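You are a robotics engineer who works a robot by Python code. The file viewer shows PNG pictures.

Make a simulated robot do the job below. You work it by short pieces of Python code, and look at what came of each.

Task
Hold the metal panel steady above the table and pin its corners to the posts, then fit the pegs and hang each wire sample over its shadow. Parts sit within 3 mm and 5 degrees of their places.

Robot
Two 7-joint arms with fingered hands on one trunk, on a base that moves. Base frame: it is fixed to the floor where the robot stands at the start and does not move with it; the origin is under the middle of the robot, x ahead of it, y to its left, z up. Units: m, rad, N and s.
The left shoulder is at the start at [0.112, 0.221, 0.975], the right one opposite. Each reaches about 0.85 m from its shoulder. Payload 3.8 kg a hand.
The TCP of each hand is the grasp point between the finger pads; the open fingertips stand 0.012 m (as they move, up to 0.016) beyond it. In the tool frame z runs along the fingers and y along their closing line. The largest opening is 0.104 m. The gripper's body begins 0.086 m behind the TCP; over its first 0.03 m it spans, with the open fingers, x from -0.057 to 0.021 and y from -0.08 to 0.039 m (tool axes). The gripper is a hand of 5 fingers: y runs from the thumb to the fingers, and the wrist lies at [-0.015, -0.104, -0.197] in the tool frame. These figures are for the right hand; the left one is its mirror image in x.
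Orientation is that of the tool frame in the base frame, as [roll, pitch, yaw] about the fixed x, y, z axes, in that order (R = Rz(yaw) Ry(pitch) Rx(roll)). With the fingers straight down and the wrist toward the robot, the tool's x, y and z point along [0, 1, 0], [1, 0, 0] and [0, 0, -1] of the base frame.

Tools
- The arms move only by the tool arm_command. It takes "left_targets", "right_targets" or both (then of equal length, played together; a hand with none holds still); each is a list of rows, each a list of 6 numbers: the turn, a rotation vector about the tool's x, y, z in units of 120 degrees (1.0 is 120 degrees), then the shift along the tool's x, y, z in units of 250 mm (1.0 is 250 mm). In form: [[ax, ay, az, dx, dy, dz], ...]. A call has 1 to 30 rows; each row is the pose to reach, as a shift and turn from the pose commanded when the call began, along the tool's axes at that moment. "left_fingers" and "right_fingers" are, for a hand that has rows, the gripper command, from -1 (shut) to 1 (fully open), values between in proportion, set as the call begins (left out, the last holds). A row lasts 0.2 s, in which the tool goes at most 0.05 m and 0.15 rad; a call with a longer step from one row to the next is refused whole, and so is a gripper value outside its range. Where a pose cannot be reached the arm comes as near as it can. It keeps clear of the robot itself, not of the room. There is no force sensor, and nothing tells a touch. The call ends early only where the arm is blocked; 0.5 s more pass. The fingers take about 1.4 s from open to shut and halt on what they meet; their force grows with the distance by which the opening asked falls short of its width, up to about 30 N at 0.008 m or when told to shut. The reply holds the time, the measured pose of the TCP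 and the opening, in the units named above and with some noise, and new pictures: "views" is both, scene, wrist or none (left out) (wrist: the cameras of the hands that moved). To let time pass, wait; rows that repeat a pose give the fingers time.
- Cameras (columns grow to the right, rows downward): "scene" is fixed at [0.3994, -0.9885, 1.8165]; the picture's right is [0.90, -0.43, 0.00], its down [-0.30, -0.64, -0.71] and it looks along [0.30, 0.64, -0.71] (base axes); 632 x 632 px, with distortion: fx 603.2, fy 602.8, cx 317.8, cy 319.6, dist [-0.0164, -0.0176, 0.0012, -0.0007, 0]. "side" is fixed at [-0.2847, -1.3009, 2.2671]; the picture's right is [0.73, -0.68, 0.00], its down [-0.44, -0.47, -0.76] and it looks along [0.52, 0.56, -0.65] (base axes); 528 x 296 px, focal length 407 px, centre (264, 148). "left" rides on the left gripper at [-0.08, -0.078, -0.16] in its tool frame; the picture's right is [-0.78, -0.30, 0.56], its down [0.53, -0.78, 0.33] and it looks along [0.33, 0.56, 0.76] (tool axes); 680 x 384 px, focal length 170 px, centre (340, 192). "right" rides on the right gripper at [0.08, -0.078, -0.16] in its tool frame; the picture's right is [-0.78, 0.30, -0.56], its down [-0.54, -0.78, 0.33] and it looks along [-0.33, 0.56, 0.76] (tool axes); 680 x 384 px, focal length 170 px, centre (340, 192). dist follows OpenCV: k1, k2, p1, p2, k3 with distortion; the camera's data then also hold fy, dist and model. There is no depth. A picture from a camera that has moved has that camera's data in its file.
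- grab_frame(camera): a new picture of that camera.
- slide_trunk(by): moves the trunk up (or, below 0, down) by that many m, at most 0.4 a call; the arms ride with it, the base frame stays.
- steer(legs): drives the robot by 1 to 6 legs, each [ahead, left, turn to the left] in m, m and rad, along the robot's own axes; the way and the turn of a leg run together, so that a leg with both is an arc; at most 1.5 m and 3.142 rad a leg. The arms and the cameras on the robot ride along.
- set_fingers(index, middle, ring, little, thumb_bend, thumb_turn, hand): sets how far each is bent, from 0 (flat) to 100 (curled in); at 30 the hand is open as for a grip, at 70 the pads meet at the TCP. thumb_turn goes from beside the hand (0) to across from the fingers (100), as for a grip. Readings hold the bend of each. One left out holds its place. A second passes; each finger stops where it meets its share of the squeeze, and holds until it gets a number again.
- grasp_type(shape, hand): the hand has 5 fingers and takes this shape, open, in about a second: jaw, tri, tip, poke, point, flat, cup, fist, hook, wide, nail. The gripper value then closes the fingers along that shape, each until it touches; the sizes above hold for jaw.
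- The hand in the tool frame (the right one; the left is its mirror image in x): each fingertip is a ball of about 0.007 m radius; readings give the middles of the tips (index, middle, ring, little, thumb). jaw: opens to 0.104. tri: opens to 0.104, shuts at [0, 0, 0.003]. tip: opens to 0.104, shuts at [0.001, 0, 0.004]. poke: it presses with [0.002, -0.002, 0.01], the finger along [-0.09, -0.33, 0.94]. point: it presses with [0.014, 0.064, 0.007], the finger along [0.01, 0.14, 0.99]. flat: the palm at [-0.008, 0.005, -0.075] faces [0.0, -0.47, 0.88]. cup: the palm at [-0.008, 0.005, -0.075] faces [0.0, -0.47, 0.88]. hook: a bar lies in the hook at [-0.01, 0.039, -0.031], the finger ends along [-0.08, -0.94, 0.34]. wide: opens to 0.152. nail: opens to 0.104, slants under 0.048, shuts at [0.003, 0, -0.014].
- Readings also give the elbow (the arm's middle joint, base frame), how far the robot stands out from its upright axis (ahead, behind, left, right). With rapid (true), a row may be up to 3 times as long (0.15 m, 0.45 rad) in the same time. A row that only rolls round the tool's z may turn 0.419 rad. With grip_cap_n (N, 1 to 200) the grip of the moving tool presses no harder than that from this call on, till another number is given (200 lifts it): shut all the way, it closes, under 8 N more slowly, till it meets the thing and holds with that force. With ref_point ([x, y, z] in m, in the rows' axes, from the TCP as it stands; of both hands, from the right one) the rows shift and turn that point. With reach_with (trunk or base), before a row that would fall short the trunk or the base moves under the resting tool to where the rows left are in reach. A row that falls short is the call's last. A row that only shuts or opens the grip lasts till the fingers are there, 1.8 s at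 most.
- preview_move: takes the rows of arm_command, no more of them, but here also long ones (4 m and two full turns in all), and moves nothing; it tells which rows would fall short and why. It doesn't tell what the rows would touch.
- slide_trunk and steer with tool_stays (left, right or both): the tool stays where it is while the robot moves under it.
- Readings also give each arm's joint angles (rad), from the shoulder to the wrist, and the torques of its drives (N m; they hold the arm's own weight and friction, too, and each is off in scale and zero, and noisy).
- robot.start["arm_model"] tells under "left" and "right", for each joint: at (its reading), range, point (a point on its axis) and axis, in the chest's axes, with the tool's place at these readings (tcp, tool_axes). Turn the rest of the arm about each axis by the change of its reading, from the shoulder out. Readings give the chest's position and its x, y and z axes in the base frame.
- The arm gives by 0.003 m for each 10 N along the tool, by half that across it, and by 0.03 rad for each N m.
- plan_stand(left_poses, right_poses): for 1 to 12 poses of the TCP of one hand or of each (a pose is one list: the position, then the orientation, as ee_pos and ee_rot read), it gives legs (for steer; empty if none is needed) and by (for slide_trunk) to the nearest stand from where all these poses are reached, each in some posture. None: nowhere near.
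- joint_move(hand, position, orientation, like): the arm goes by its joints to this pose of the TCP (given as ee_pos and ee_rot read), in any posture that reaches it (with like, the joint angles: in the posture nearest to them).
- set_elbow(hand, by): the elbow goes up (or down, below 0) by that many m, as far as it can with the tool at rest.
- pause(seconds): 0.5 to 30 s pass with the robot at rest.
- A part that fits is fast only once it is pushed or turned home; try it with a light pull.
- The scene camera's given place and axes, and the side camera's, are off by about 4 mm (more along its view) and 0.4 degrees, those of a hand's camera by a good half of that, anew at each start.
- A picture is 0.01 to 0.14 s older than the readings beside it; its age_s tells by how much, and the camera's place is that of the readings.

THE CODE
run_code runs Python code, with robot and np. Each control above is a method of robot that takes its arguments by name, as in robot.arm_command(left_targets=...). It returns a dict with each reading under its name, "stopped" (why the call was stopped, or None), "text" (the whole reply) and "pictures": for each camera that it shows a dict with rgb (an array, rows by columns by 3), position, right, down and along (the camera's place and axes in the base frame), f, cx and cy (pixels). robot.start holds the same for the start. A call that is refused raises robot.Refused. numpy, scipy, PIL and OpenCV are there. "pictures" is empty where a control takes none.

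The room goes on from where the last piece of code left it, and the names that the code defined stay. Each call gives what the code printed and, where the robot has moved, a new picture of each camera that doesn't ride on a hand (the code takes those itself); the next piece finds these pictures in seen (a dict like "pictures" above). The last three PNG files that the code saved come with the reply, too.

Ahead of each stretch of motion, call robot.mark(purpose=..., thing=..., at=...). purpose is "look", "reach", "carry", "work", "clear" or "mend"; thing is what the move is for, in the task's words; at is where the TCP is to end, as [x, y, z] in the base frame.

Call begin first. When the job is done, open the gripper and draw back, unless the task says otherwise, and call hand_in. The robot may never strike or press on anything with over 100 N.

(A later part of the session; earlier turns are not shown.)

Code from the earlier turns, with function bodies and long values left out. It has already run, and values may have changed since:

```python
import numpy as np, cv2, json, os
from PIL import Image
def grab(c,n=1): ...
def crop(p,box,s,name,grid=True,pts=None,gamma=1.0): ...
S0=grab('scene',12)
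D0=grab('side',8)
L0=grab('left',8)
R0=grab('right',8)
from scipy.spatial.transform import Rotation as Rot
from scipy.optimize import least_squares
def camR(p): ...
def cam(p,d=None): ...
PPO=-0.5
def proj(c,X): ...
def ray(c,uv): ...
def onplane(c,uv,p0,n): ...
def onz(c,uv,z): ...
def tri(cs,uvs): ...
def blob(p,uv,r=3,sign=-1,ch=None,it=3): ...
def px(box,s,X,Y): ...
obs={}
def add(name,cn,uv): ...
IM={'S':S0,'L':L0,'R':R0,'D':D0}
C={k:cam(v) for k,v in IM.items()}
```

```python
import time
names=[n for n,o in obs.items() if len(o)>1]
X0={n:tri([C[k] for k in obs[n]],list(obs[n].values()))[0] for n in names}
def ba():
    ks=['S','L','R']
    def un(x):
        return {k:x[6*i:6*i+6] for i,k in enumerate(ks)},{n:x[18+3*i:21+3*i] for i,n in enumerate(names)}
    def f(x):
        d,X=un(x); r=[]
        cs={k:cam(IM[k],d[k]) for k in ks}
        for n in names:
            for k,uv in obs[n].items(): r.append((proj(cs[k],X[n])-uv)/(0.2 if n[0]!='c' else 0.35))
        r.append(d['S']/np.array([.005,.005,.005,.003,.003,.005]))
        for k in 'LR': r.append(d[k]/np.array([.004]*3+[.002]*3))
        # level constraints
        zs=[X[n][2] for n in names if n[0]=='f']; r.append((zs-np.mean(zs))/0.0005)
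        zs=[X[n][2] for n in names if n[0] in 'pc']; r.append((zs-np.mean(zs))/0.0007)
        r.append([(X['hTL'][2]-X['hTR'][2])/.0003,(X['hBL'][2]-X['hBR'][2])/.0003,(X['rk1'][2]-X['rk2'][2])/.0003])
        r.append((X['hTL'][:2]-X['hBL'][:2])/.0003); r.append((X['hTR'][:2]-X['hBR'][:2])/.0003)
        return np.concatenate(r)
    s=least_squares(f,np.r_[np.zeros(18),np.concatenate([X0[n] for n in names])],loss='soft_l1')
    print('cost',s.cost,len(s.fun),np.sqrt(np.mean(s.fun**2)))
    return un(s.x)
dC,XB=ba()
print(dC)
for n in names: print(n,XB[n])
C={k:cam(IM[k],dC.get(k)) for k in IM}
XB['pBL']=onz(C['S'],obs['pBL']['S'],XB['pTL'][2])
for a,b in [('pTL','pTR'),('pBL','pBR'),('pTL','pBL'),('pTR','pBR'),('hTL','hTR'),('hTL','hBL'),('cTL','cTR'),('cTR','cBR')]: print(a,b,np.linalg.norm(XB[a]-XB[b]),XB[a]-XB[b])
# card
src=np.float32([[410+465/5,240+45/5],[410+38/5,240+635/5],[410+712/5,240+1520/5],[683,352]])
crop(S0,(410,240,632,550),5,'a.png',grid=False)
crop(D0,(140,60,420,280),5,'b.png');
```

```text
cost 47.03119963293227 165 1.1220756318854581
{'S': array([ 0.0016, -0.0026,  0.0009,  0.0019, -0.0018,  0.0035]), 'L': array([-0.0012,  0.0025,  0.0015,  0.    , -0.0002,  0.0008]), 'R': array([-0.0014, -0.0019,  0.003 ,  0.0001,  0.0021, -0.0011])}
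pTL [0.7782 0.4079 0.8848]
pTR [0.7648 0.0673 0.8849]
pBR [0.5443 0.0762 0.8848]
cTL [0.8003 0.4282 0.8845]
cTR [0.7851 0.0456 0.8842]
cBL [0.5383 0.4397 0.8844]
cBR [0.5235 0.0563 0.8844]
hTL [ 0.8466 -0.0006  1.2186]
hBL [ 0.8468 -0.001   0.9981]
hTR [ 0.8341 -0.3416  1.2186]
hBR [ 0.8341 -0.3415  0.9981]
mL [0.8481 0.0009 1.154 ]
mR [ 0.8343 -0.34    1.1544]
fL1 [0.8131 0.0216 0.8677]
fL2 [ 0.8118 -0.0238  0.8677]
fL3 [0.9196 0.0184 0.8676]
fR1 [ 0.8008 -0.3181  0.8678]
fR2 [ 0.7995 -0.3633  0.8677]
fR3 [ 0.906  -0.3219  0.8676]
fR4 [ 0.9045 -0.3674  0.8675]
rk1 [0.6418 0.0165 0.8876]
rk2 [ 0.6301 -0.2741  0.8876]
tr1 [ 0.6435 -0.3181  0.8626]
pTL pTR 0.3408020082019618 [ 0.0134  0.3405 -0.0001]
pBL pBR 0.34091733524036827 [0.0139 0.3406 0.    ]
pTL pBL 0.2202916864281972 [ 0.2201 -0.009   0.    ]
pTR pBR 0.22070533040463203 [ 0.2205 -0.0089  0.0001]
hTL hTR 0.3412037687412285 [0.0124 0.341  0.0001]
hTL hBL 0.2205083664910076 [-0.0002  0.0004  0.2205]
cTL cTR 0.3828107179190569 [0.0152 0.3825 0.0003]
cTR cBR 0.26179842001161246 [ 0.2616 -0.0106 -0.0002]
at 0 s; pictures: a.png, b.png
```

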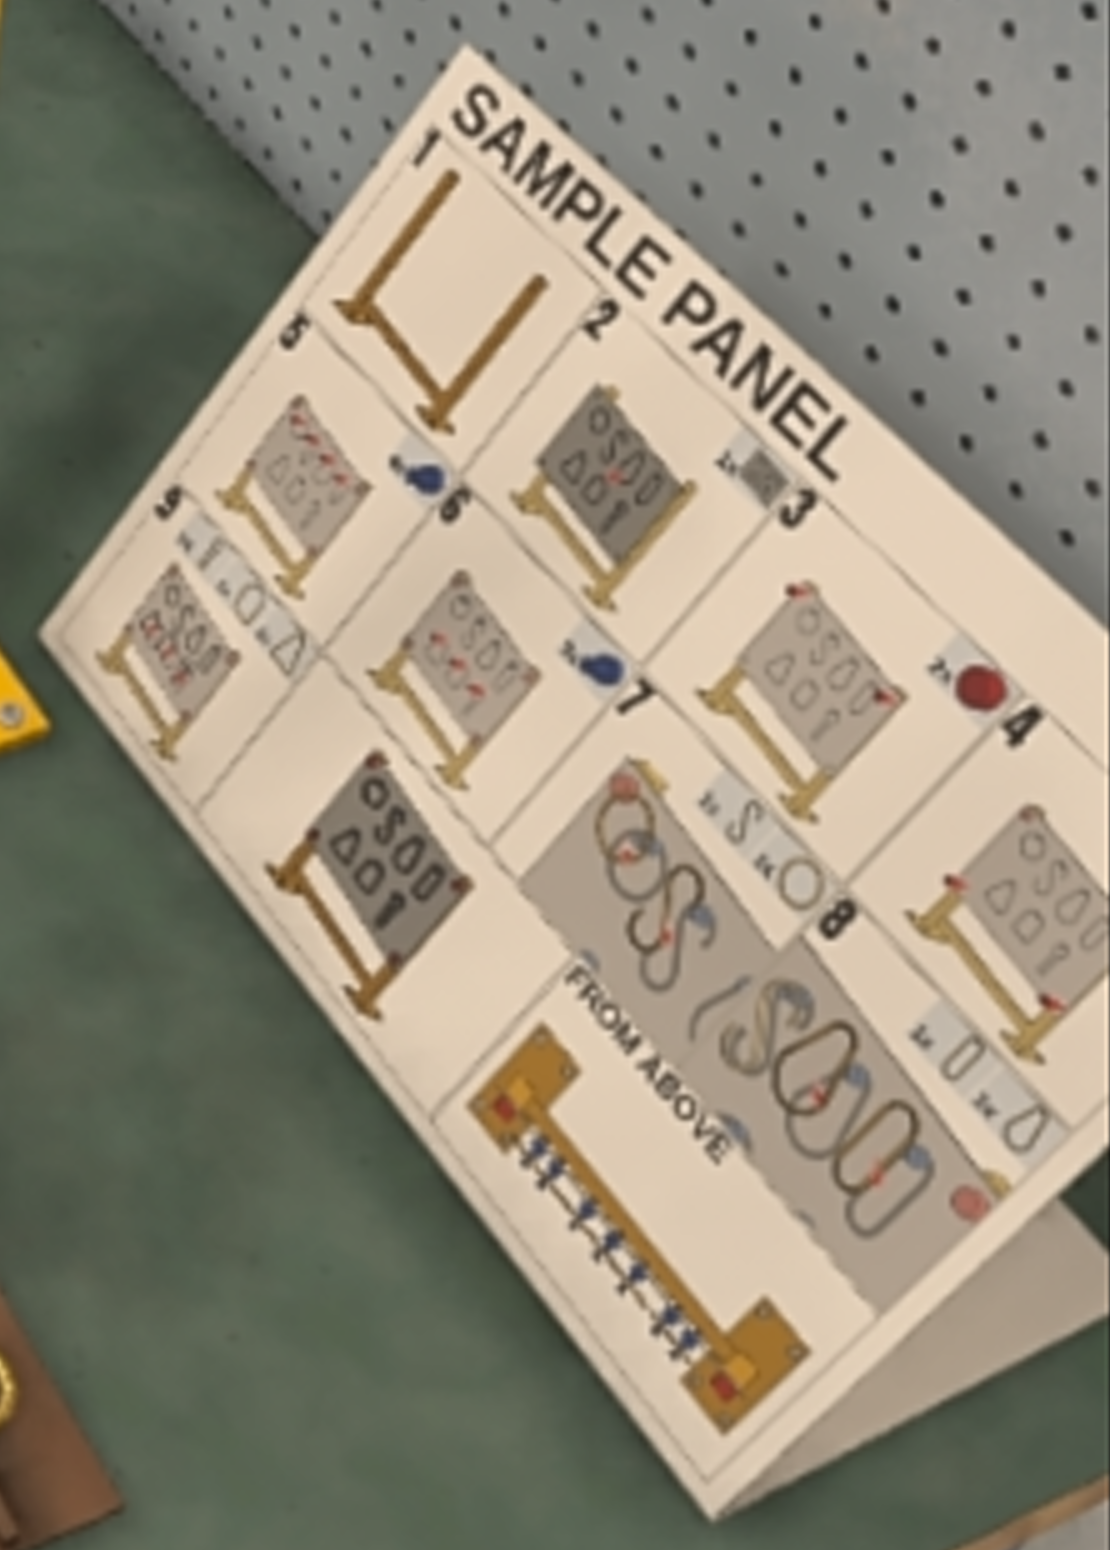

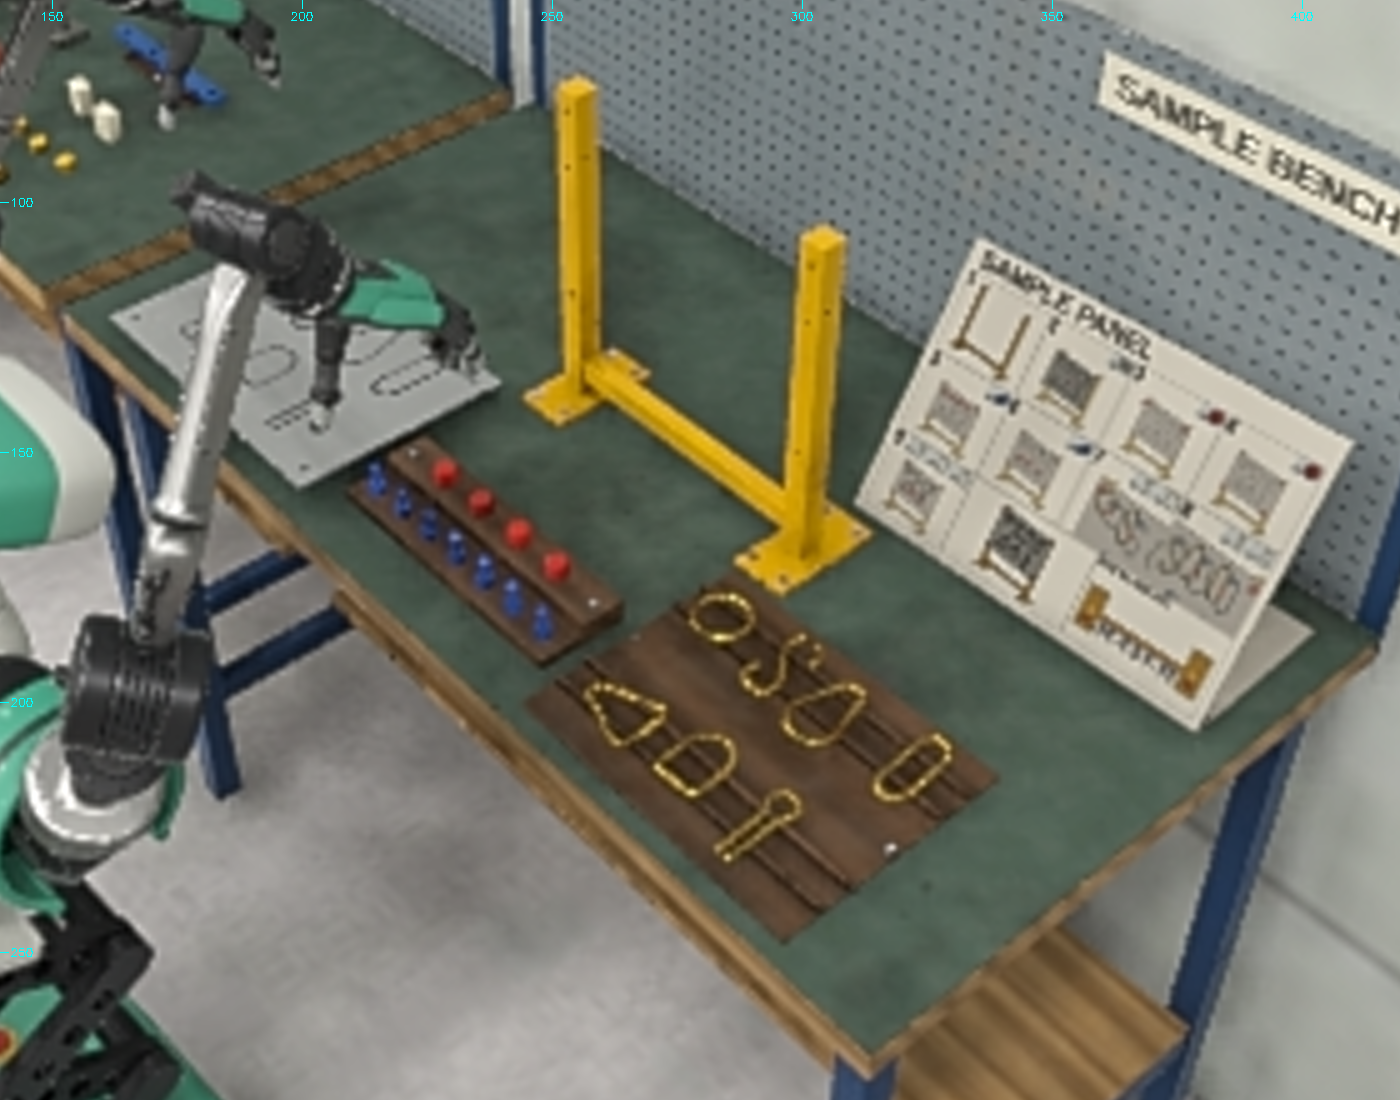

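```python
def rect(p,c,o,ex,ey,w,h,res,name=None,grid=0.05,gamma=1.0,lab=(0,0)):
    # picture columns along ex, rows along ey, from o
    u=(np.arange(int(w/res))+.5)*res; v=(np.arange(int(h/res))+.5)*res
    X=np.asarray(o)+u[None,:,None]*np.asarray(ex)+v[:,None,None]*np.asarray(ey)
    uv=proj(c,X).astype(np.float32)
    src=p['f32'] if 'f32' in p else p['rgb'].astype(np.float32)
    im=np.clip(cv2.remap(src,uv[...,0],uv[...,1],cv2.INTER_CUBIC),0,255)
    im=(255*(im/255)**gamma).astype(np.uint8)
    if grid:
        for a in np.arange(0,w,grid):
            cv2.line(im,(int(a/res),0),(int(a/res),8),(0,255,255),1); cv2.putText(im,'%.0f'%((a+lab[0])*1000),(int(a/res)+2,18),0,.38,(0,255,255),1)
        for a in np.arange(0,h,grid):
            cv2.line(im,(0,int(a/res)),(8,int(a/res)),(0,255,255),1); cv2.putText(im,'%.0f'%((a+lab[1])*1000),(10,int(a/res)+4),0,.38,(0,255,255),1)
    if name: Image.fromarray(im).save(name)
    return im
rect(S0,C['S'],[1.25,0.65,0.860],[0,-1,0],[-1,0,0],1.55,0.85,0.001,'a.png');
rect(L0,C['L'],[1.25,0.65,0.860],[0,-1,0],[-1,0,0],1.55,0.85,0.001,'b.png');
rect(R0,C['R'],[1.25,0.65,0.860],[0,-1,0],[-1,0,0],1.55,0.85,0.001,'c.png');
```

```text
at 0 s; pictures: a.png, b.png, c.png
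```

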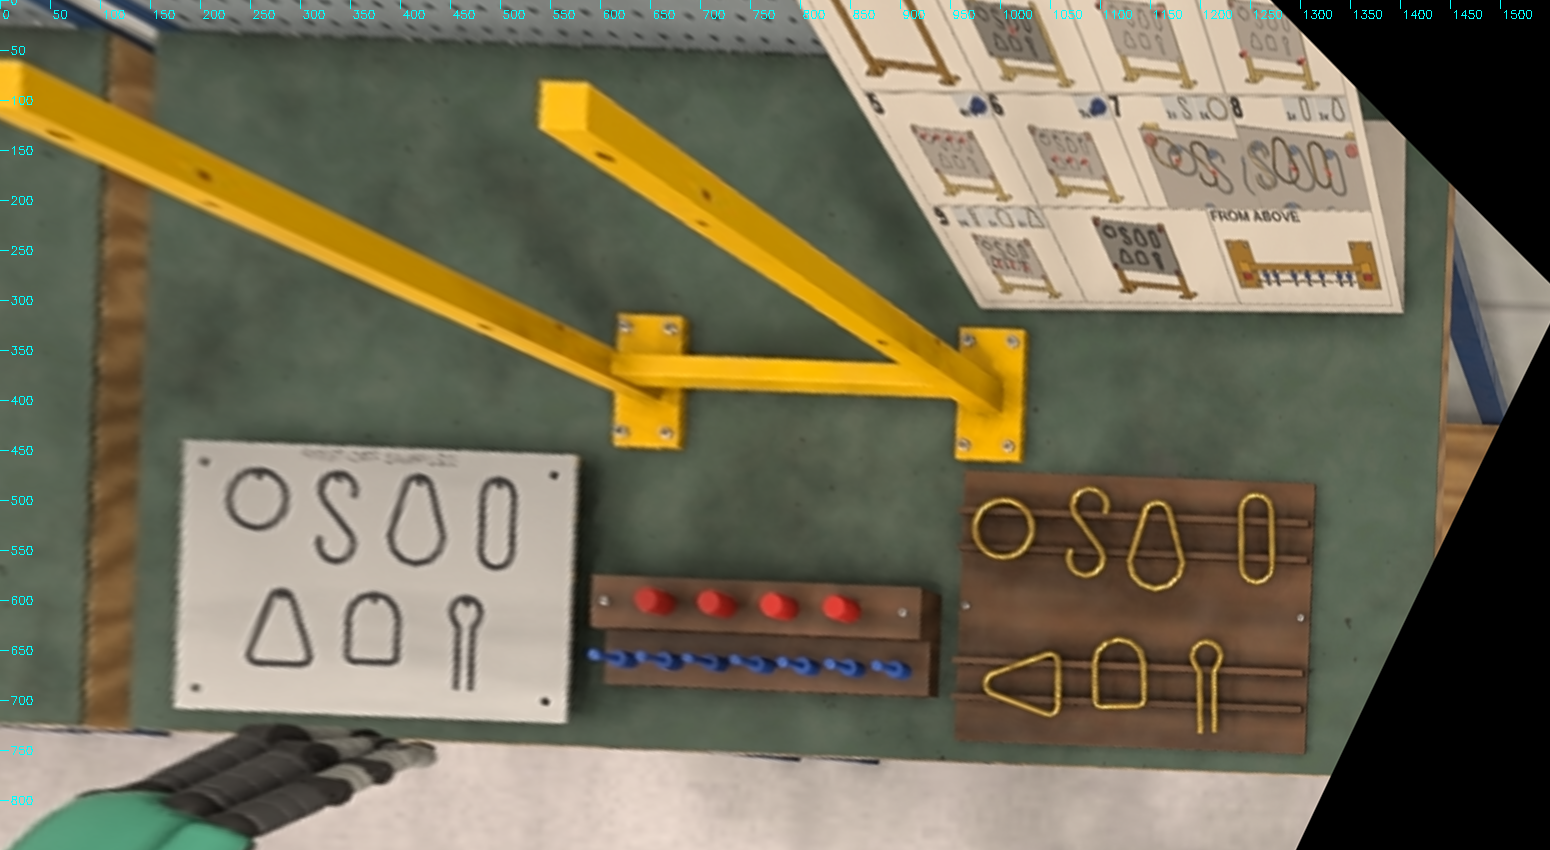

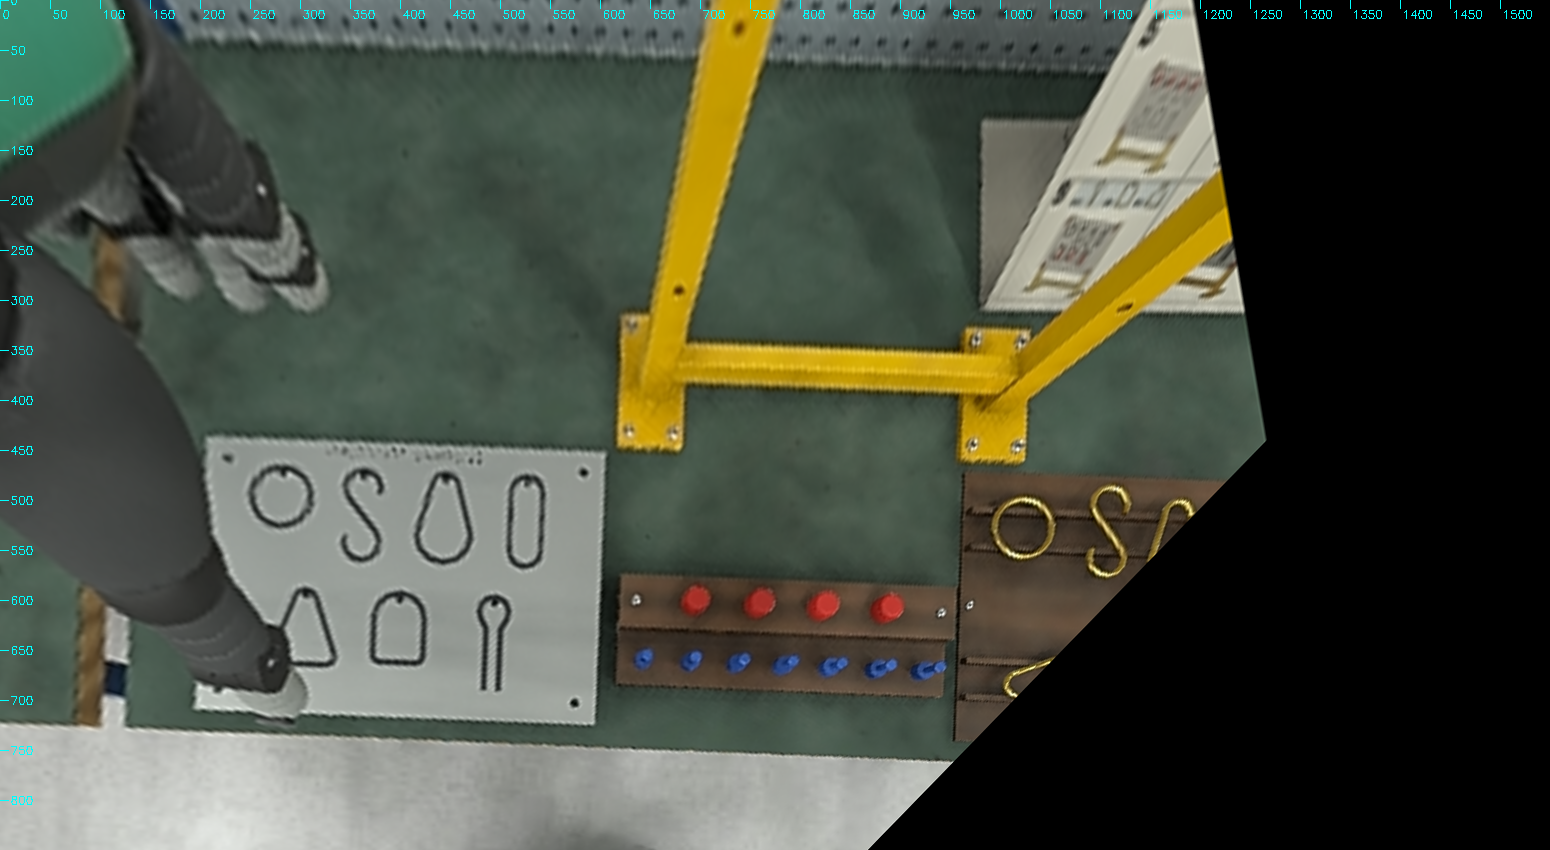

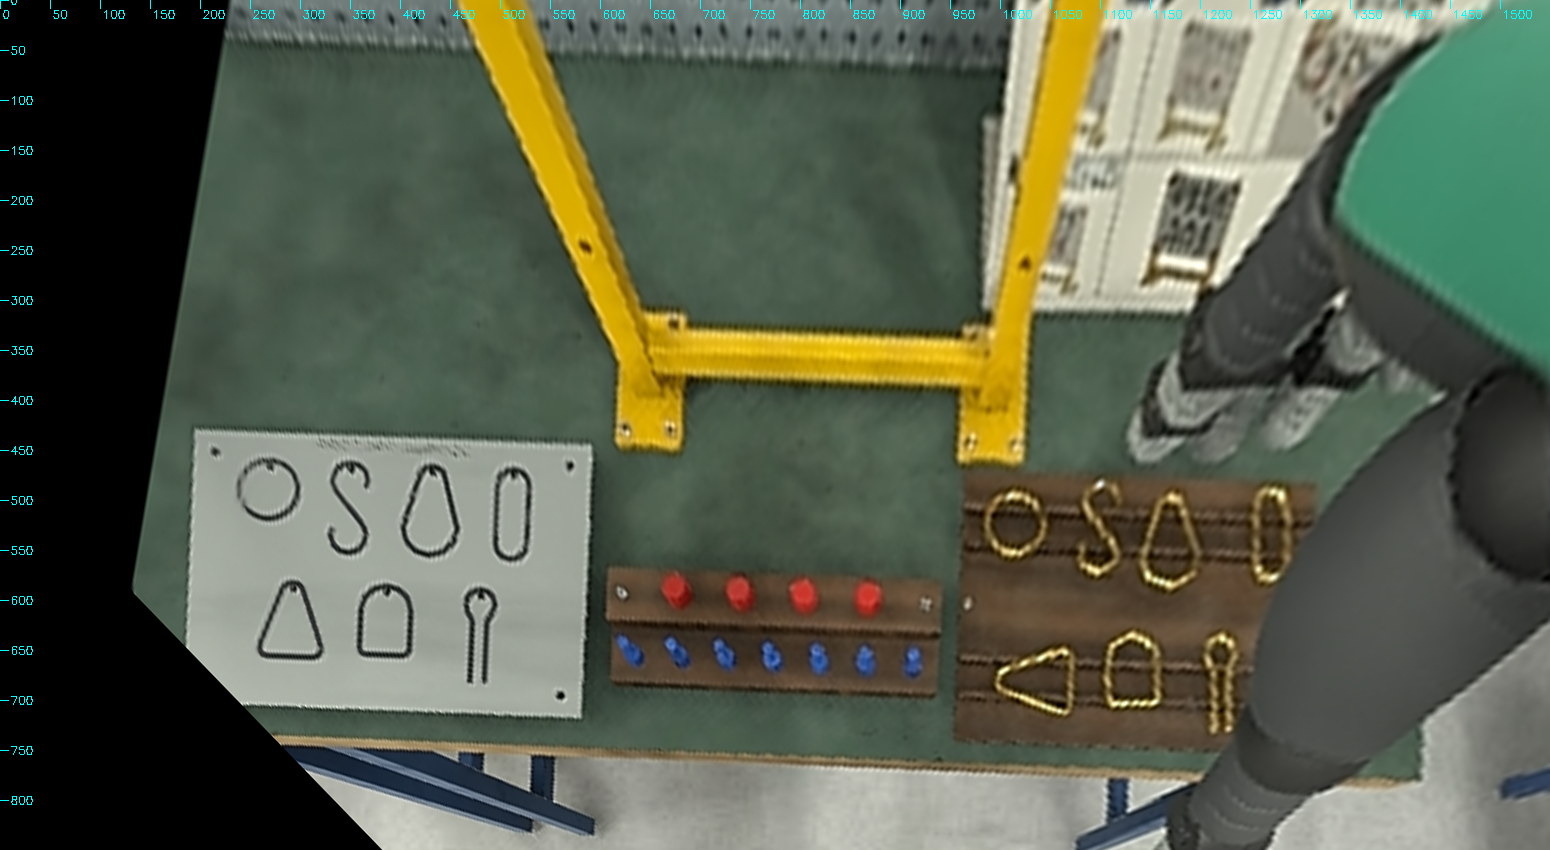

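```python
crop(S0,(0,0,200,320),4.5,'a.png',gamma=0.7)
crop(D0,(40,0,340,296),4.5,'b.png',gamma=0.8)
crop(R0,(280,130,560,384),5,'c.png',gamma=0.6);
```

```text
at 0 s; pictures: a.png, b.png, c.png
```

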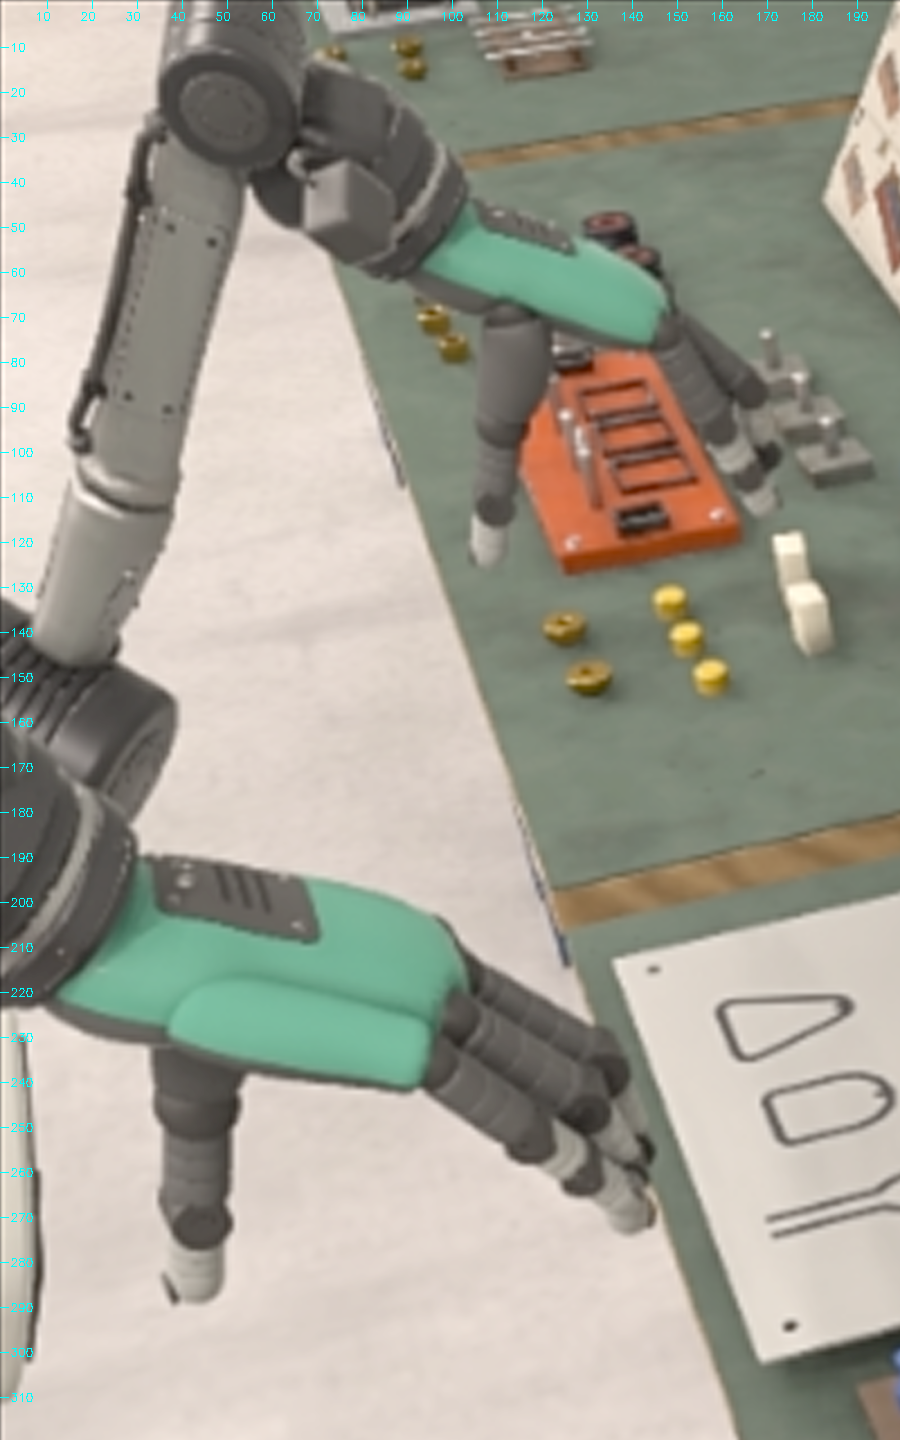

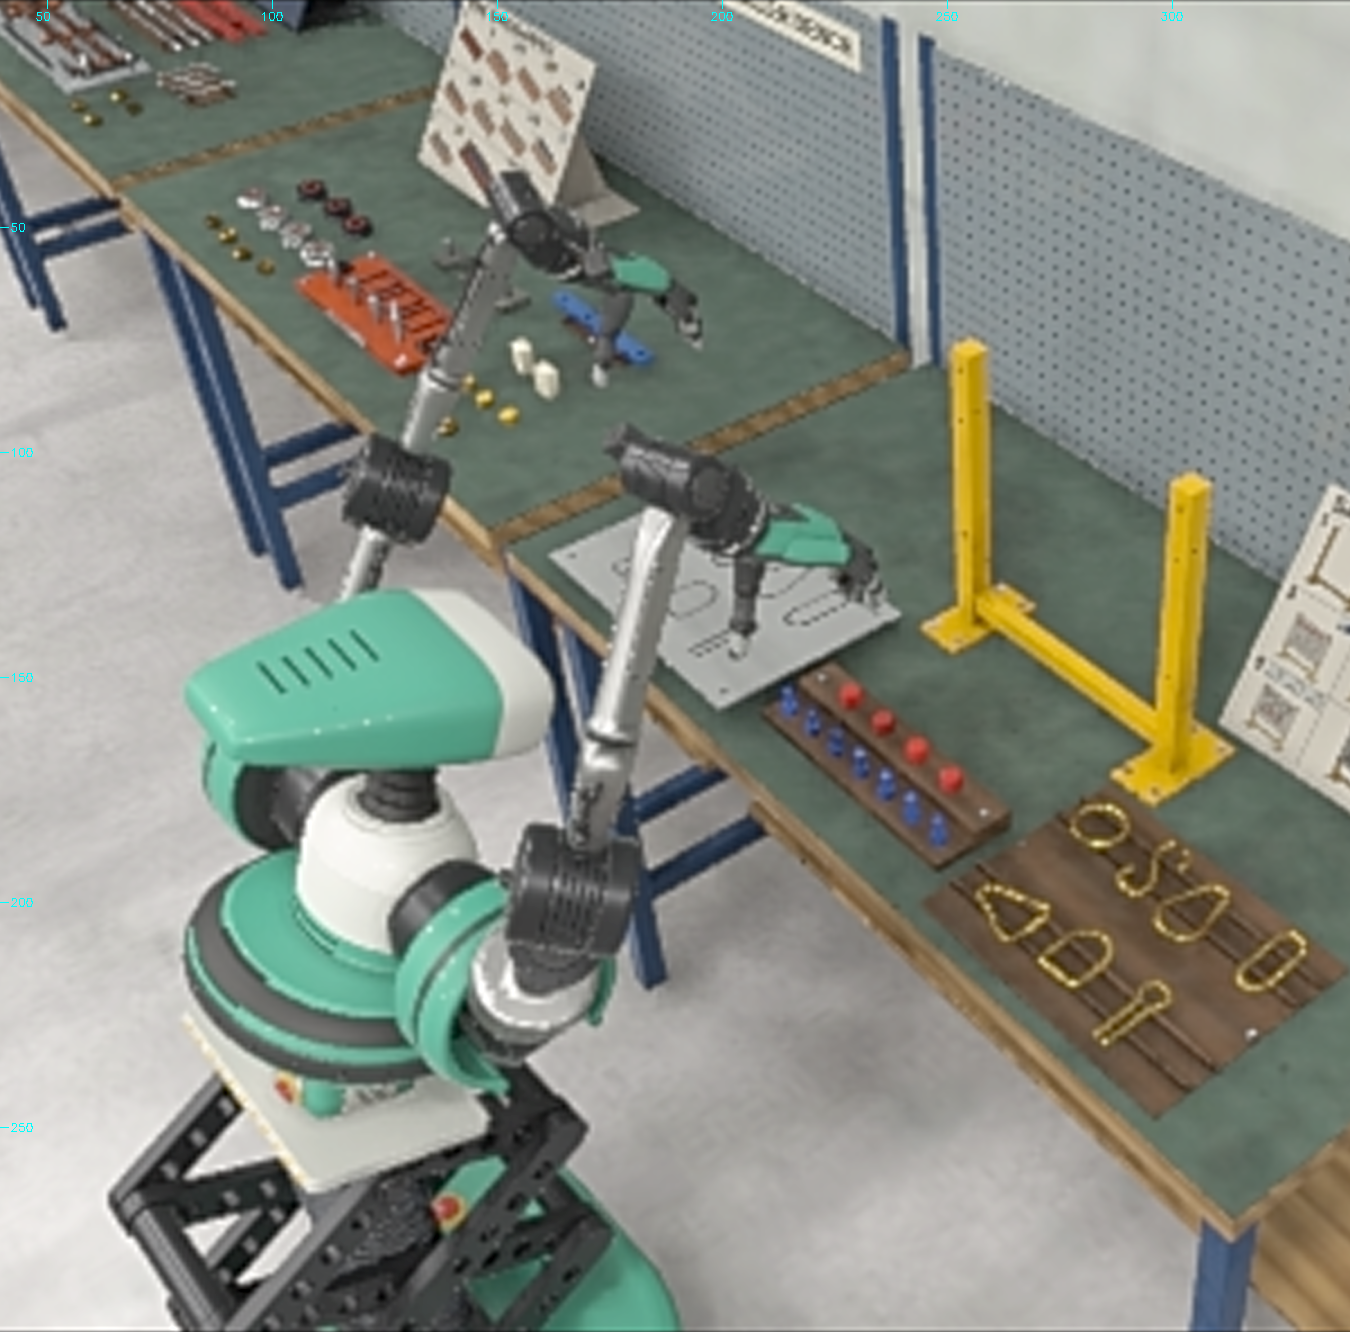

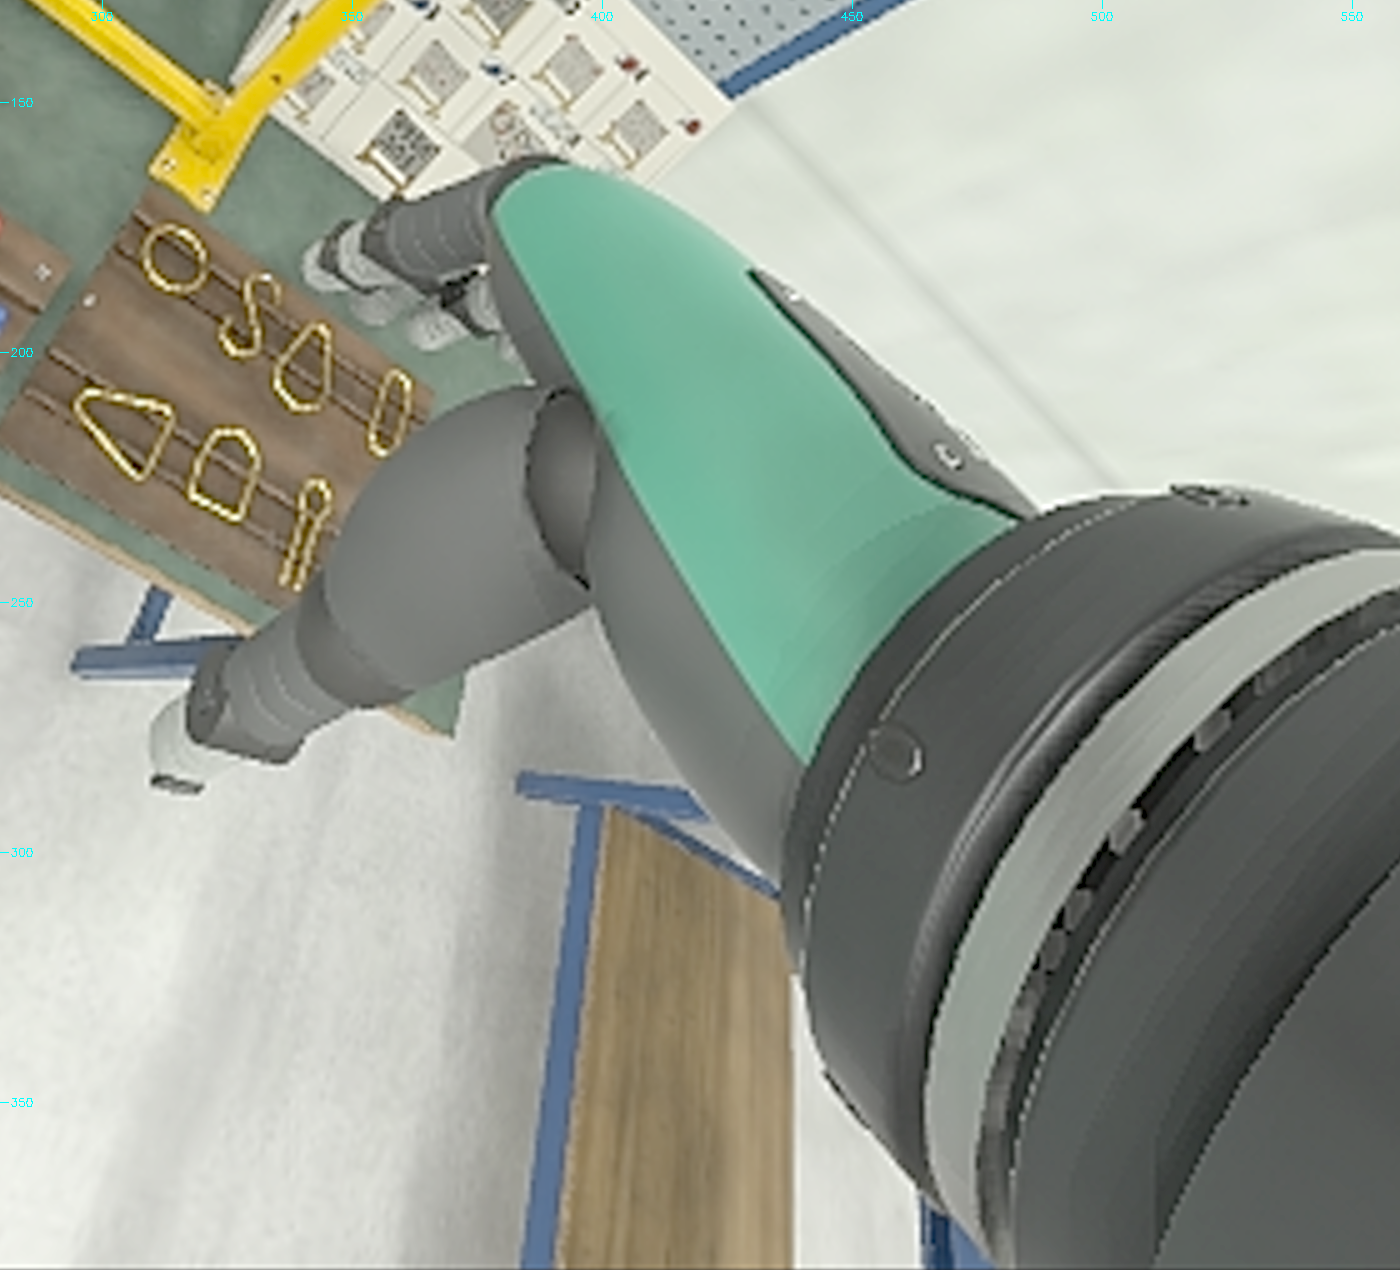

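```python
st=robot.start
def eul(r): return Rot.from_euler('xyz',r).as_matrix()
def toeul(R): return Rot.from_matrix(R).as_euler('xyz')
def pose(r,h): return np.array(r[h+'_ee_pos']),eul(r[h+'_ee_rot'])
pl,Rl=pose(st,'left'); pr,Rr=pose(st,'right')
# profile of the left hand in its tool frame (columns: y from -0.2, rows: z from -0.26)
rect(S0,C['S'],pl+Rl@[-0.004,-0.2,-0.26],Rl[:,1],Rl[:,2],0.3,0.3,0.0003,'a.png',grid=0.02,gamma=0.6,lab=(-0.2,-0.26));
rect(S0,C['S'],pr+Rr@[-0.028,-0.12,-0.16],Rr[:,1],Rr[:,2],0.22,0.2,0.0002,'b.png',grid=0.02,gamma=0.6,lab=(-0.12,-0.16));
print('leg foot',onz(C['D'],[184.5,218.5],0), 'shelf corner',onplane(C['D'],[207,179],[0,0.46,0],[0,1,0]), 'stretcher',onplane(C['D'],[186,198],[0,0.47,0],[0,1,0]))
print('leg foot R',onz(C['R'],[131,180],0),onz(C['R'],[295,262],0))
print('other bench',onz(C['R'],[383,286],0))
AM={}
for h in ['left','right']:
    m=st['arm_model'][h]; A=np.array(m['tool_axes']).T; u,s,vt=np.linalg.svd(A)
    AM[h]=dict(at=np.array(m['at']),rng=np.array(m['range']),pt=np.array(m['point']),ax=np.array(m['axis'])/np.linalg.norm(m['axis'],axis=1)[:,None],tcp=np.array(m['tcp']),R=u@vt)
def rv(a,t):
    K=np.array([[0,-a[2],a[1]],[a[2],0,-a[0]],[-a[1],a[0],0]]); return np.eye(3)+np.sin(t)*K+(1-np.cos(t))*K@K
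def fk(h,q,ch):
    m=AM[h]; R=ch[1].copy(); t=ch[0].copy(); P=[];A=[]
    for i in range(7):
        p=R@m['pt'][i]+t; P.append(p); A.append(R@m['ax'][i])
        R=R@rv(m['ax'][i],q[i]-m['at'][i]); t=p-R@m['pt'][i]
    return R@m['tcp']+t,R@m['R'],np.array(P),np.array(A)
def chest(r):
    A=np.array(r['chest axes']).T; u,s,vt=np.linalg.svd(A); return np.array(r['chest position']),u@vt
ch0=chest(st)
for h in AM:
    p,R,P,A=fk(h,st[h+'_joint angles'],ch0); print(h,p,toeul(R)); print(P); print((P-p)@R); print(A@R)
```

```text
leg foot [0.5828 0.47   0.    ] shelf corner [0.8033 0.46   0.2554] stretcher [0.623  0.47   0.1851]
leg foot R [0.5691 0.4559 0.    ] [ 0.5289 -0.7174  0.    ]
other bench [ 0.6688 -1.7367  0.    ]
left [0.5643 0.1684 1.28  ] [-3.1396  0.0018  1.5698]
[[0.1124 0.1518 0.9757]
 [0.1124 0.2208 0.9757]
 [0.1715 0.2384 1.038 ]
 [0.3017 0.2542 1.1974]
 [0.364  0.2481 1.2868]
 [0.4602 0.1839 1.4774]
 [0.4932 0.1838 1.4335]]
[[-0.0165 -0.4512  0.3052]
 [ 0.0525 -0.4513  0.3051]
 [ 0.07   -0.3924  0.2427]
 [ 0.0857 -0.2625  0.0829]
 [ 0.0795 -0.2004 -0.0065]
 [ 0.015  -0.1045 -0.1972]
 [ 0.015  -0.0714 -0.1534]]
[[-1.      0.001   0.0018]
 [-0.002  -0.7275 -0.6861]
 [-0.1991 -0.6721  0.7132]
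 [-0.4961  0.6967  0.5181]
 [ 0.2892 -0.43    0.8553]
 [-0.9476 -0.2551  0.1923]
 [ 0.     -0.6019 -0.7986]]
right [ 0.3922 -0.306   1.3094] [-3.1414  0.0005  1.57  ]
[[ 0.1124 -0.1523  0.9757]
 [ 0.1124 -0.2214  0.9757]
 [ 0.1081 -0.2711  1.0477]
 [ 0.1177 -0.3697  1.2289]
 [ 0.1645 -0.3699  1.3275]
 [ 0.2878 -0.3209  1.5067]
 [ 0.321  -0.3209  1.4627]]
[[ 0.1536 -0.2798  0.3337]
 [ 0.0845 -0.2798  0.3337]
 [ 0.0347 -0.2841  0.2618]
 [-0.0639 -0.2744  0.0806]
 [-0.0641 -0.2277 -0.018 ]
 [-0.0151 -0.1044 -0.1973]
 [-0.015  -0.0713 -0.1533]]
[[-1.      0.0008  0.0005]
 [-0.0008 -0.9982  0.0607]
 [-0.568  -0.0495 -0.8215]
 [ 0.5734 -0.7398 -0.3519]
 [ 0.22    0.5529 -0.8037]
 [ 0.9729 -0.1848  0.1392]
 [-0.      0.6018  0.7986]]
at 0 s; pictures: a.png, b.png
```

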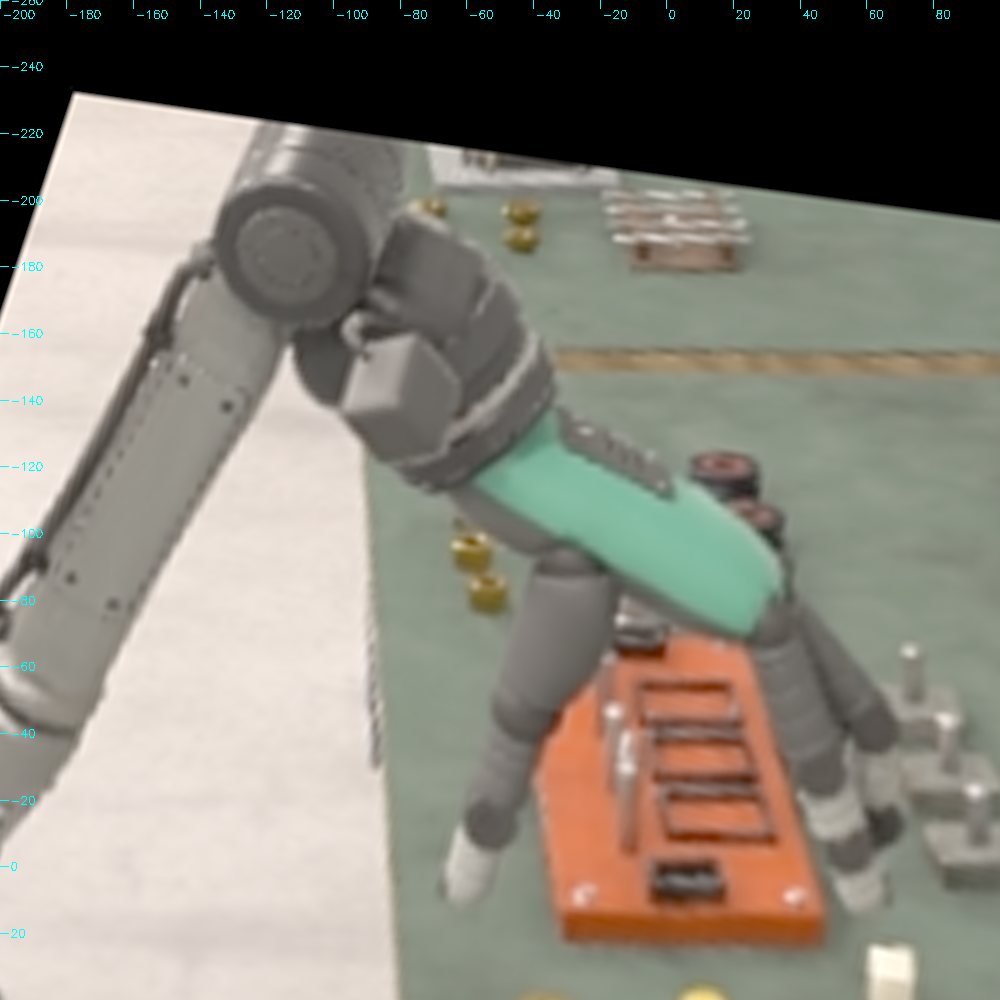

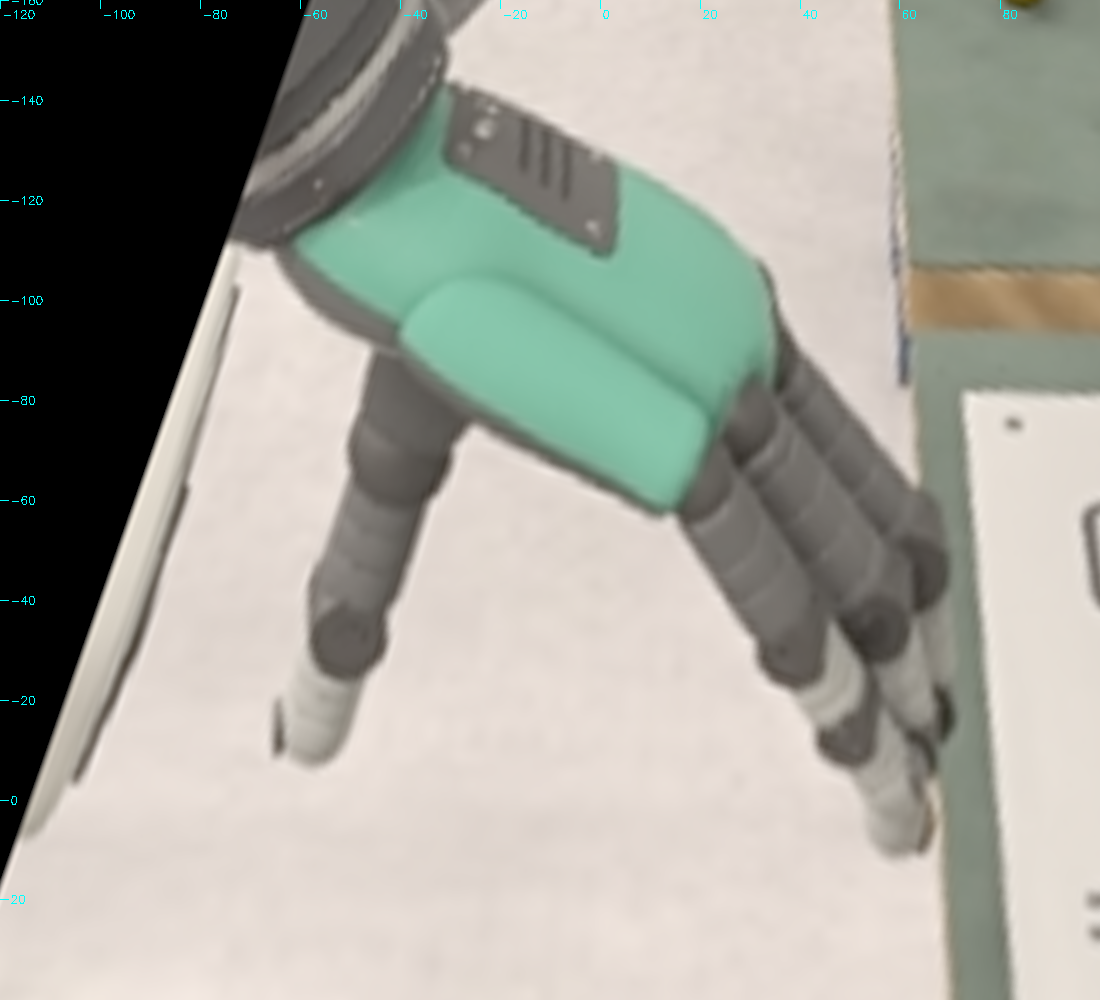

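```python
def Rx(a): return Rot.from_euler('x',a).as_matrix()
def Ry(a): return Rot.from_euler('y',a).as_matrix()
def Rz(a): return Rot.from_euler('z',a).as_matrix()
def Ryz(y,z):
    z=np.array(z,float); z/=np.linalg.norm(z); y=np.array(y,float); y-=z*(y@z); y/=np.linalg.norm(y); return np.array([np.cross(y,z),y,z]).T
deg=np.pi/180
def P6(p,R): return [float(v) for v in np.r_[p,toeul(R)]]
def ik(h,p,R,ch,q0,w=0.0,qref=None,it=100):
    m=AM[h]; q=np.array(q0,float); lo,hi=m['rng'].T
    for k in range(it):
        pp,RR,P,A=fk(h,q,ch); e=np.r_[p-pp,0.3*Rot.from_matrix(R@RR.T).as_rotvec()]
        J=np.r_[np.cross(A,pp-P).T,0.3*A.T]
        free=np.ones(7,bool)
        for j in range(3):
            Jf=J*free; Ji=Jf.T@np.linalg.inv(Jf@Jf.T+1e-5*np.eye(6)); dq=Ji@e
            if w and k<it-15:
                g=(qref-q) if qref is not None else -(q-(lo+hi)/2)/((hi-lo)/2)**2
                dq+=w*(np.diag(free*1.)-Ji@Jf)@g
            bad=((q+dq>hi)&(q>hi-1e-6))|((q+dq<lo)&(q<lo+1e-6))
            if not bad.any(): break
            free&=~bad
        s=np.abs(dq).max()
        if s>0.3: dq*=0.3/s
        q=np.clip(q+dq,lo,hi)
        if s<1e-5: break
    pp,RR,P,A=fk(h,q,ch); e=np.r_[p-pp,0.3*Rot.from_matrix(R@RR.T).as_rotvec()]
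    return q,np.linalg.norm(e)
def margin(h,q): lo,hi=AM[h]['rng'].T; return np.minimum(q-lo,hi-q).min()
YAW=-0.038; RB=Rz(YAW)
def Rpick(al,ps): return RB@Rz(ps)@Ryz([np.sin(al),0,-np.cos(al)],[-np.cos(al),0,-np.sin(al)])
Rdown=RB@Ryz([1,0,0],[0,0,-1])
pk=np.array([0.775,0.237,0.884])
print(robot.plan_stand(left_poses=[P6(pk,Rpick(30*deg,0))]))
print(robot.plan_stand(left_poses=[P6(pk,Rpick(30*deg,20*deg))]))
print(robot.plan_stand(left_poses=[P6(pk,Rpick(30*deg,20*deg)),P6([0.84,-0.17,1.22],Rdown)]))
# trunk linkage front, base front
print(tri([C['S'],C['D']],[[39,410],[151,229]]))
crop(S0,(0,200,200,632),3,'a.png',gamma=0.6); crop(L0,(440,260,680,384),5,'b.png',gamma=0.6); crop(R0,(0,230,260,384),5,'c.png',gamma=0.6);
```

```text
{'stopped': None, 'text': 'legs: [[0.3, 0.0, 0.0]]\nby: 0.0', 'legs': [[0.3, 0.0, 0.0]], 'by': 0.0, 'pictures': {}}
{'stopped': None, 'text': 'legs: [[0.3, 0.0, 0.0]]\nby: 0.0', 'legs': [[0.3, 0.0, 0.0]], 'by': 0.0, 'pictures': {}}
{'stopped': None, 'text': 'legs: [[0.375, -0.15, 0.0]]\nby: 0.1', 'legs': [[0.375, -0.15, 0.0]], 'by': 0.1, 'pictures': {}}
(array([0.1769, 0.0498, 0.6757]), array([ 0.8969,  3.6479, -3.5266, -7.2148]))
at 0 s; pictures: scene, side, a.png, b.png, c.png
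```

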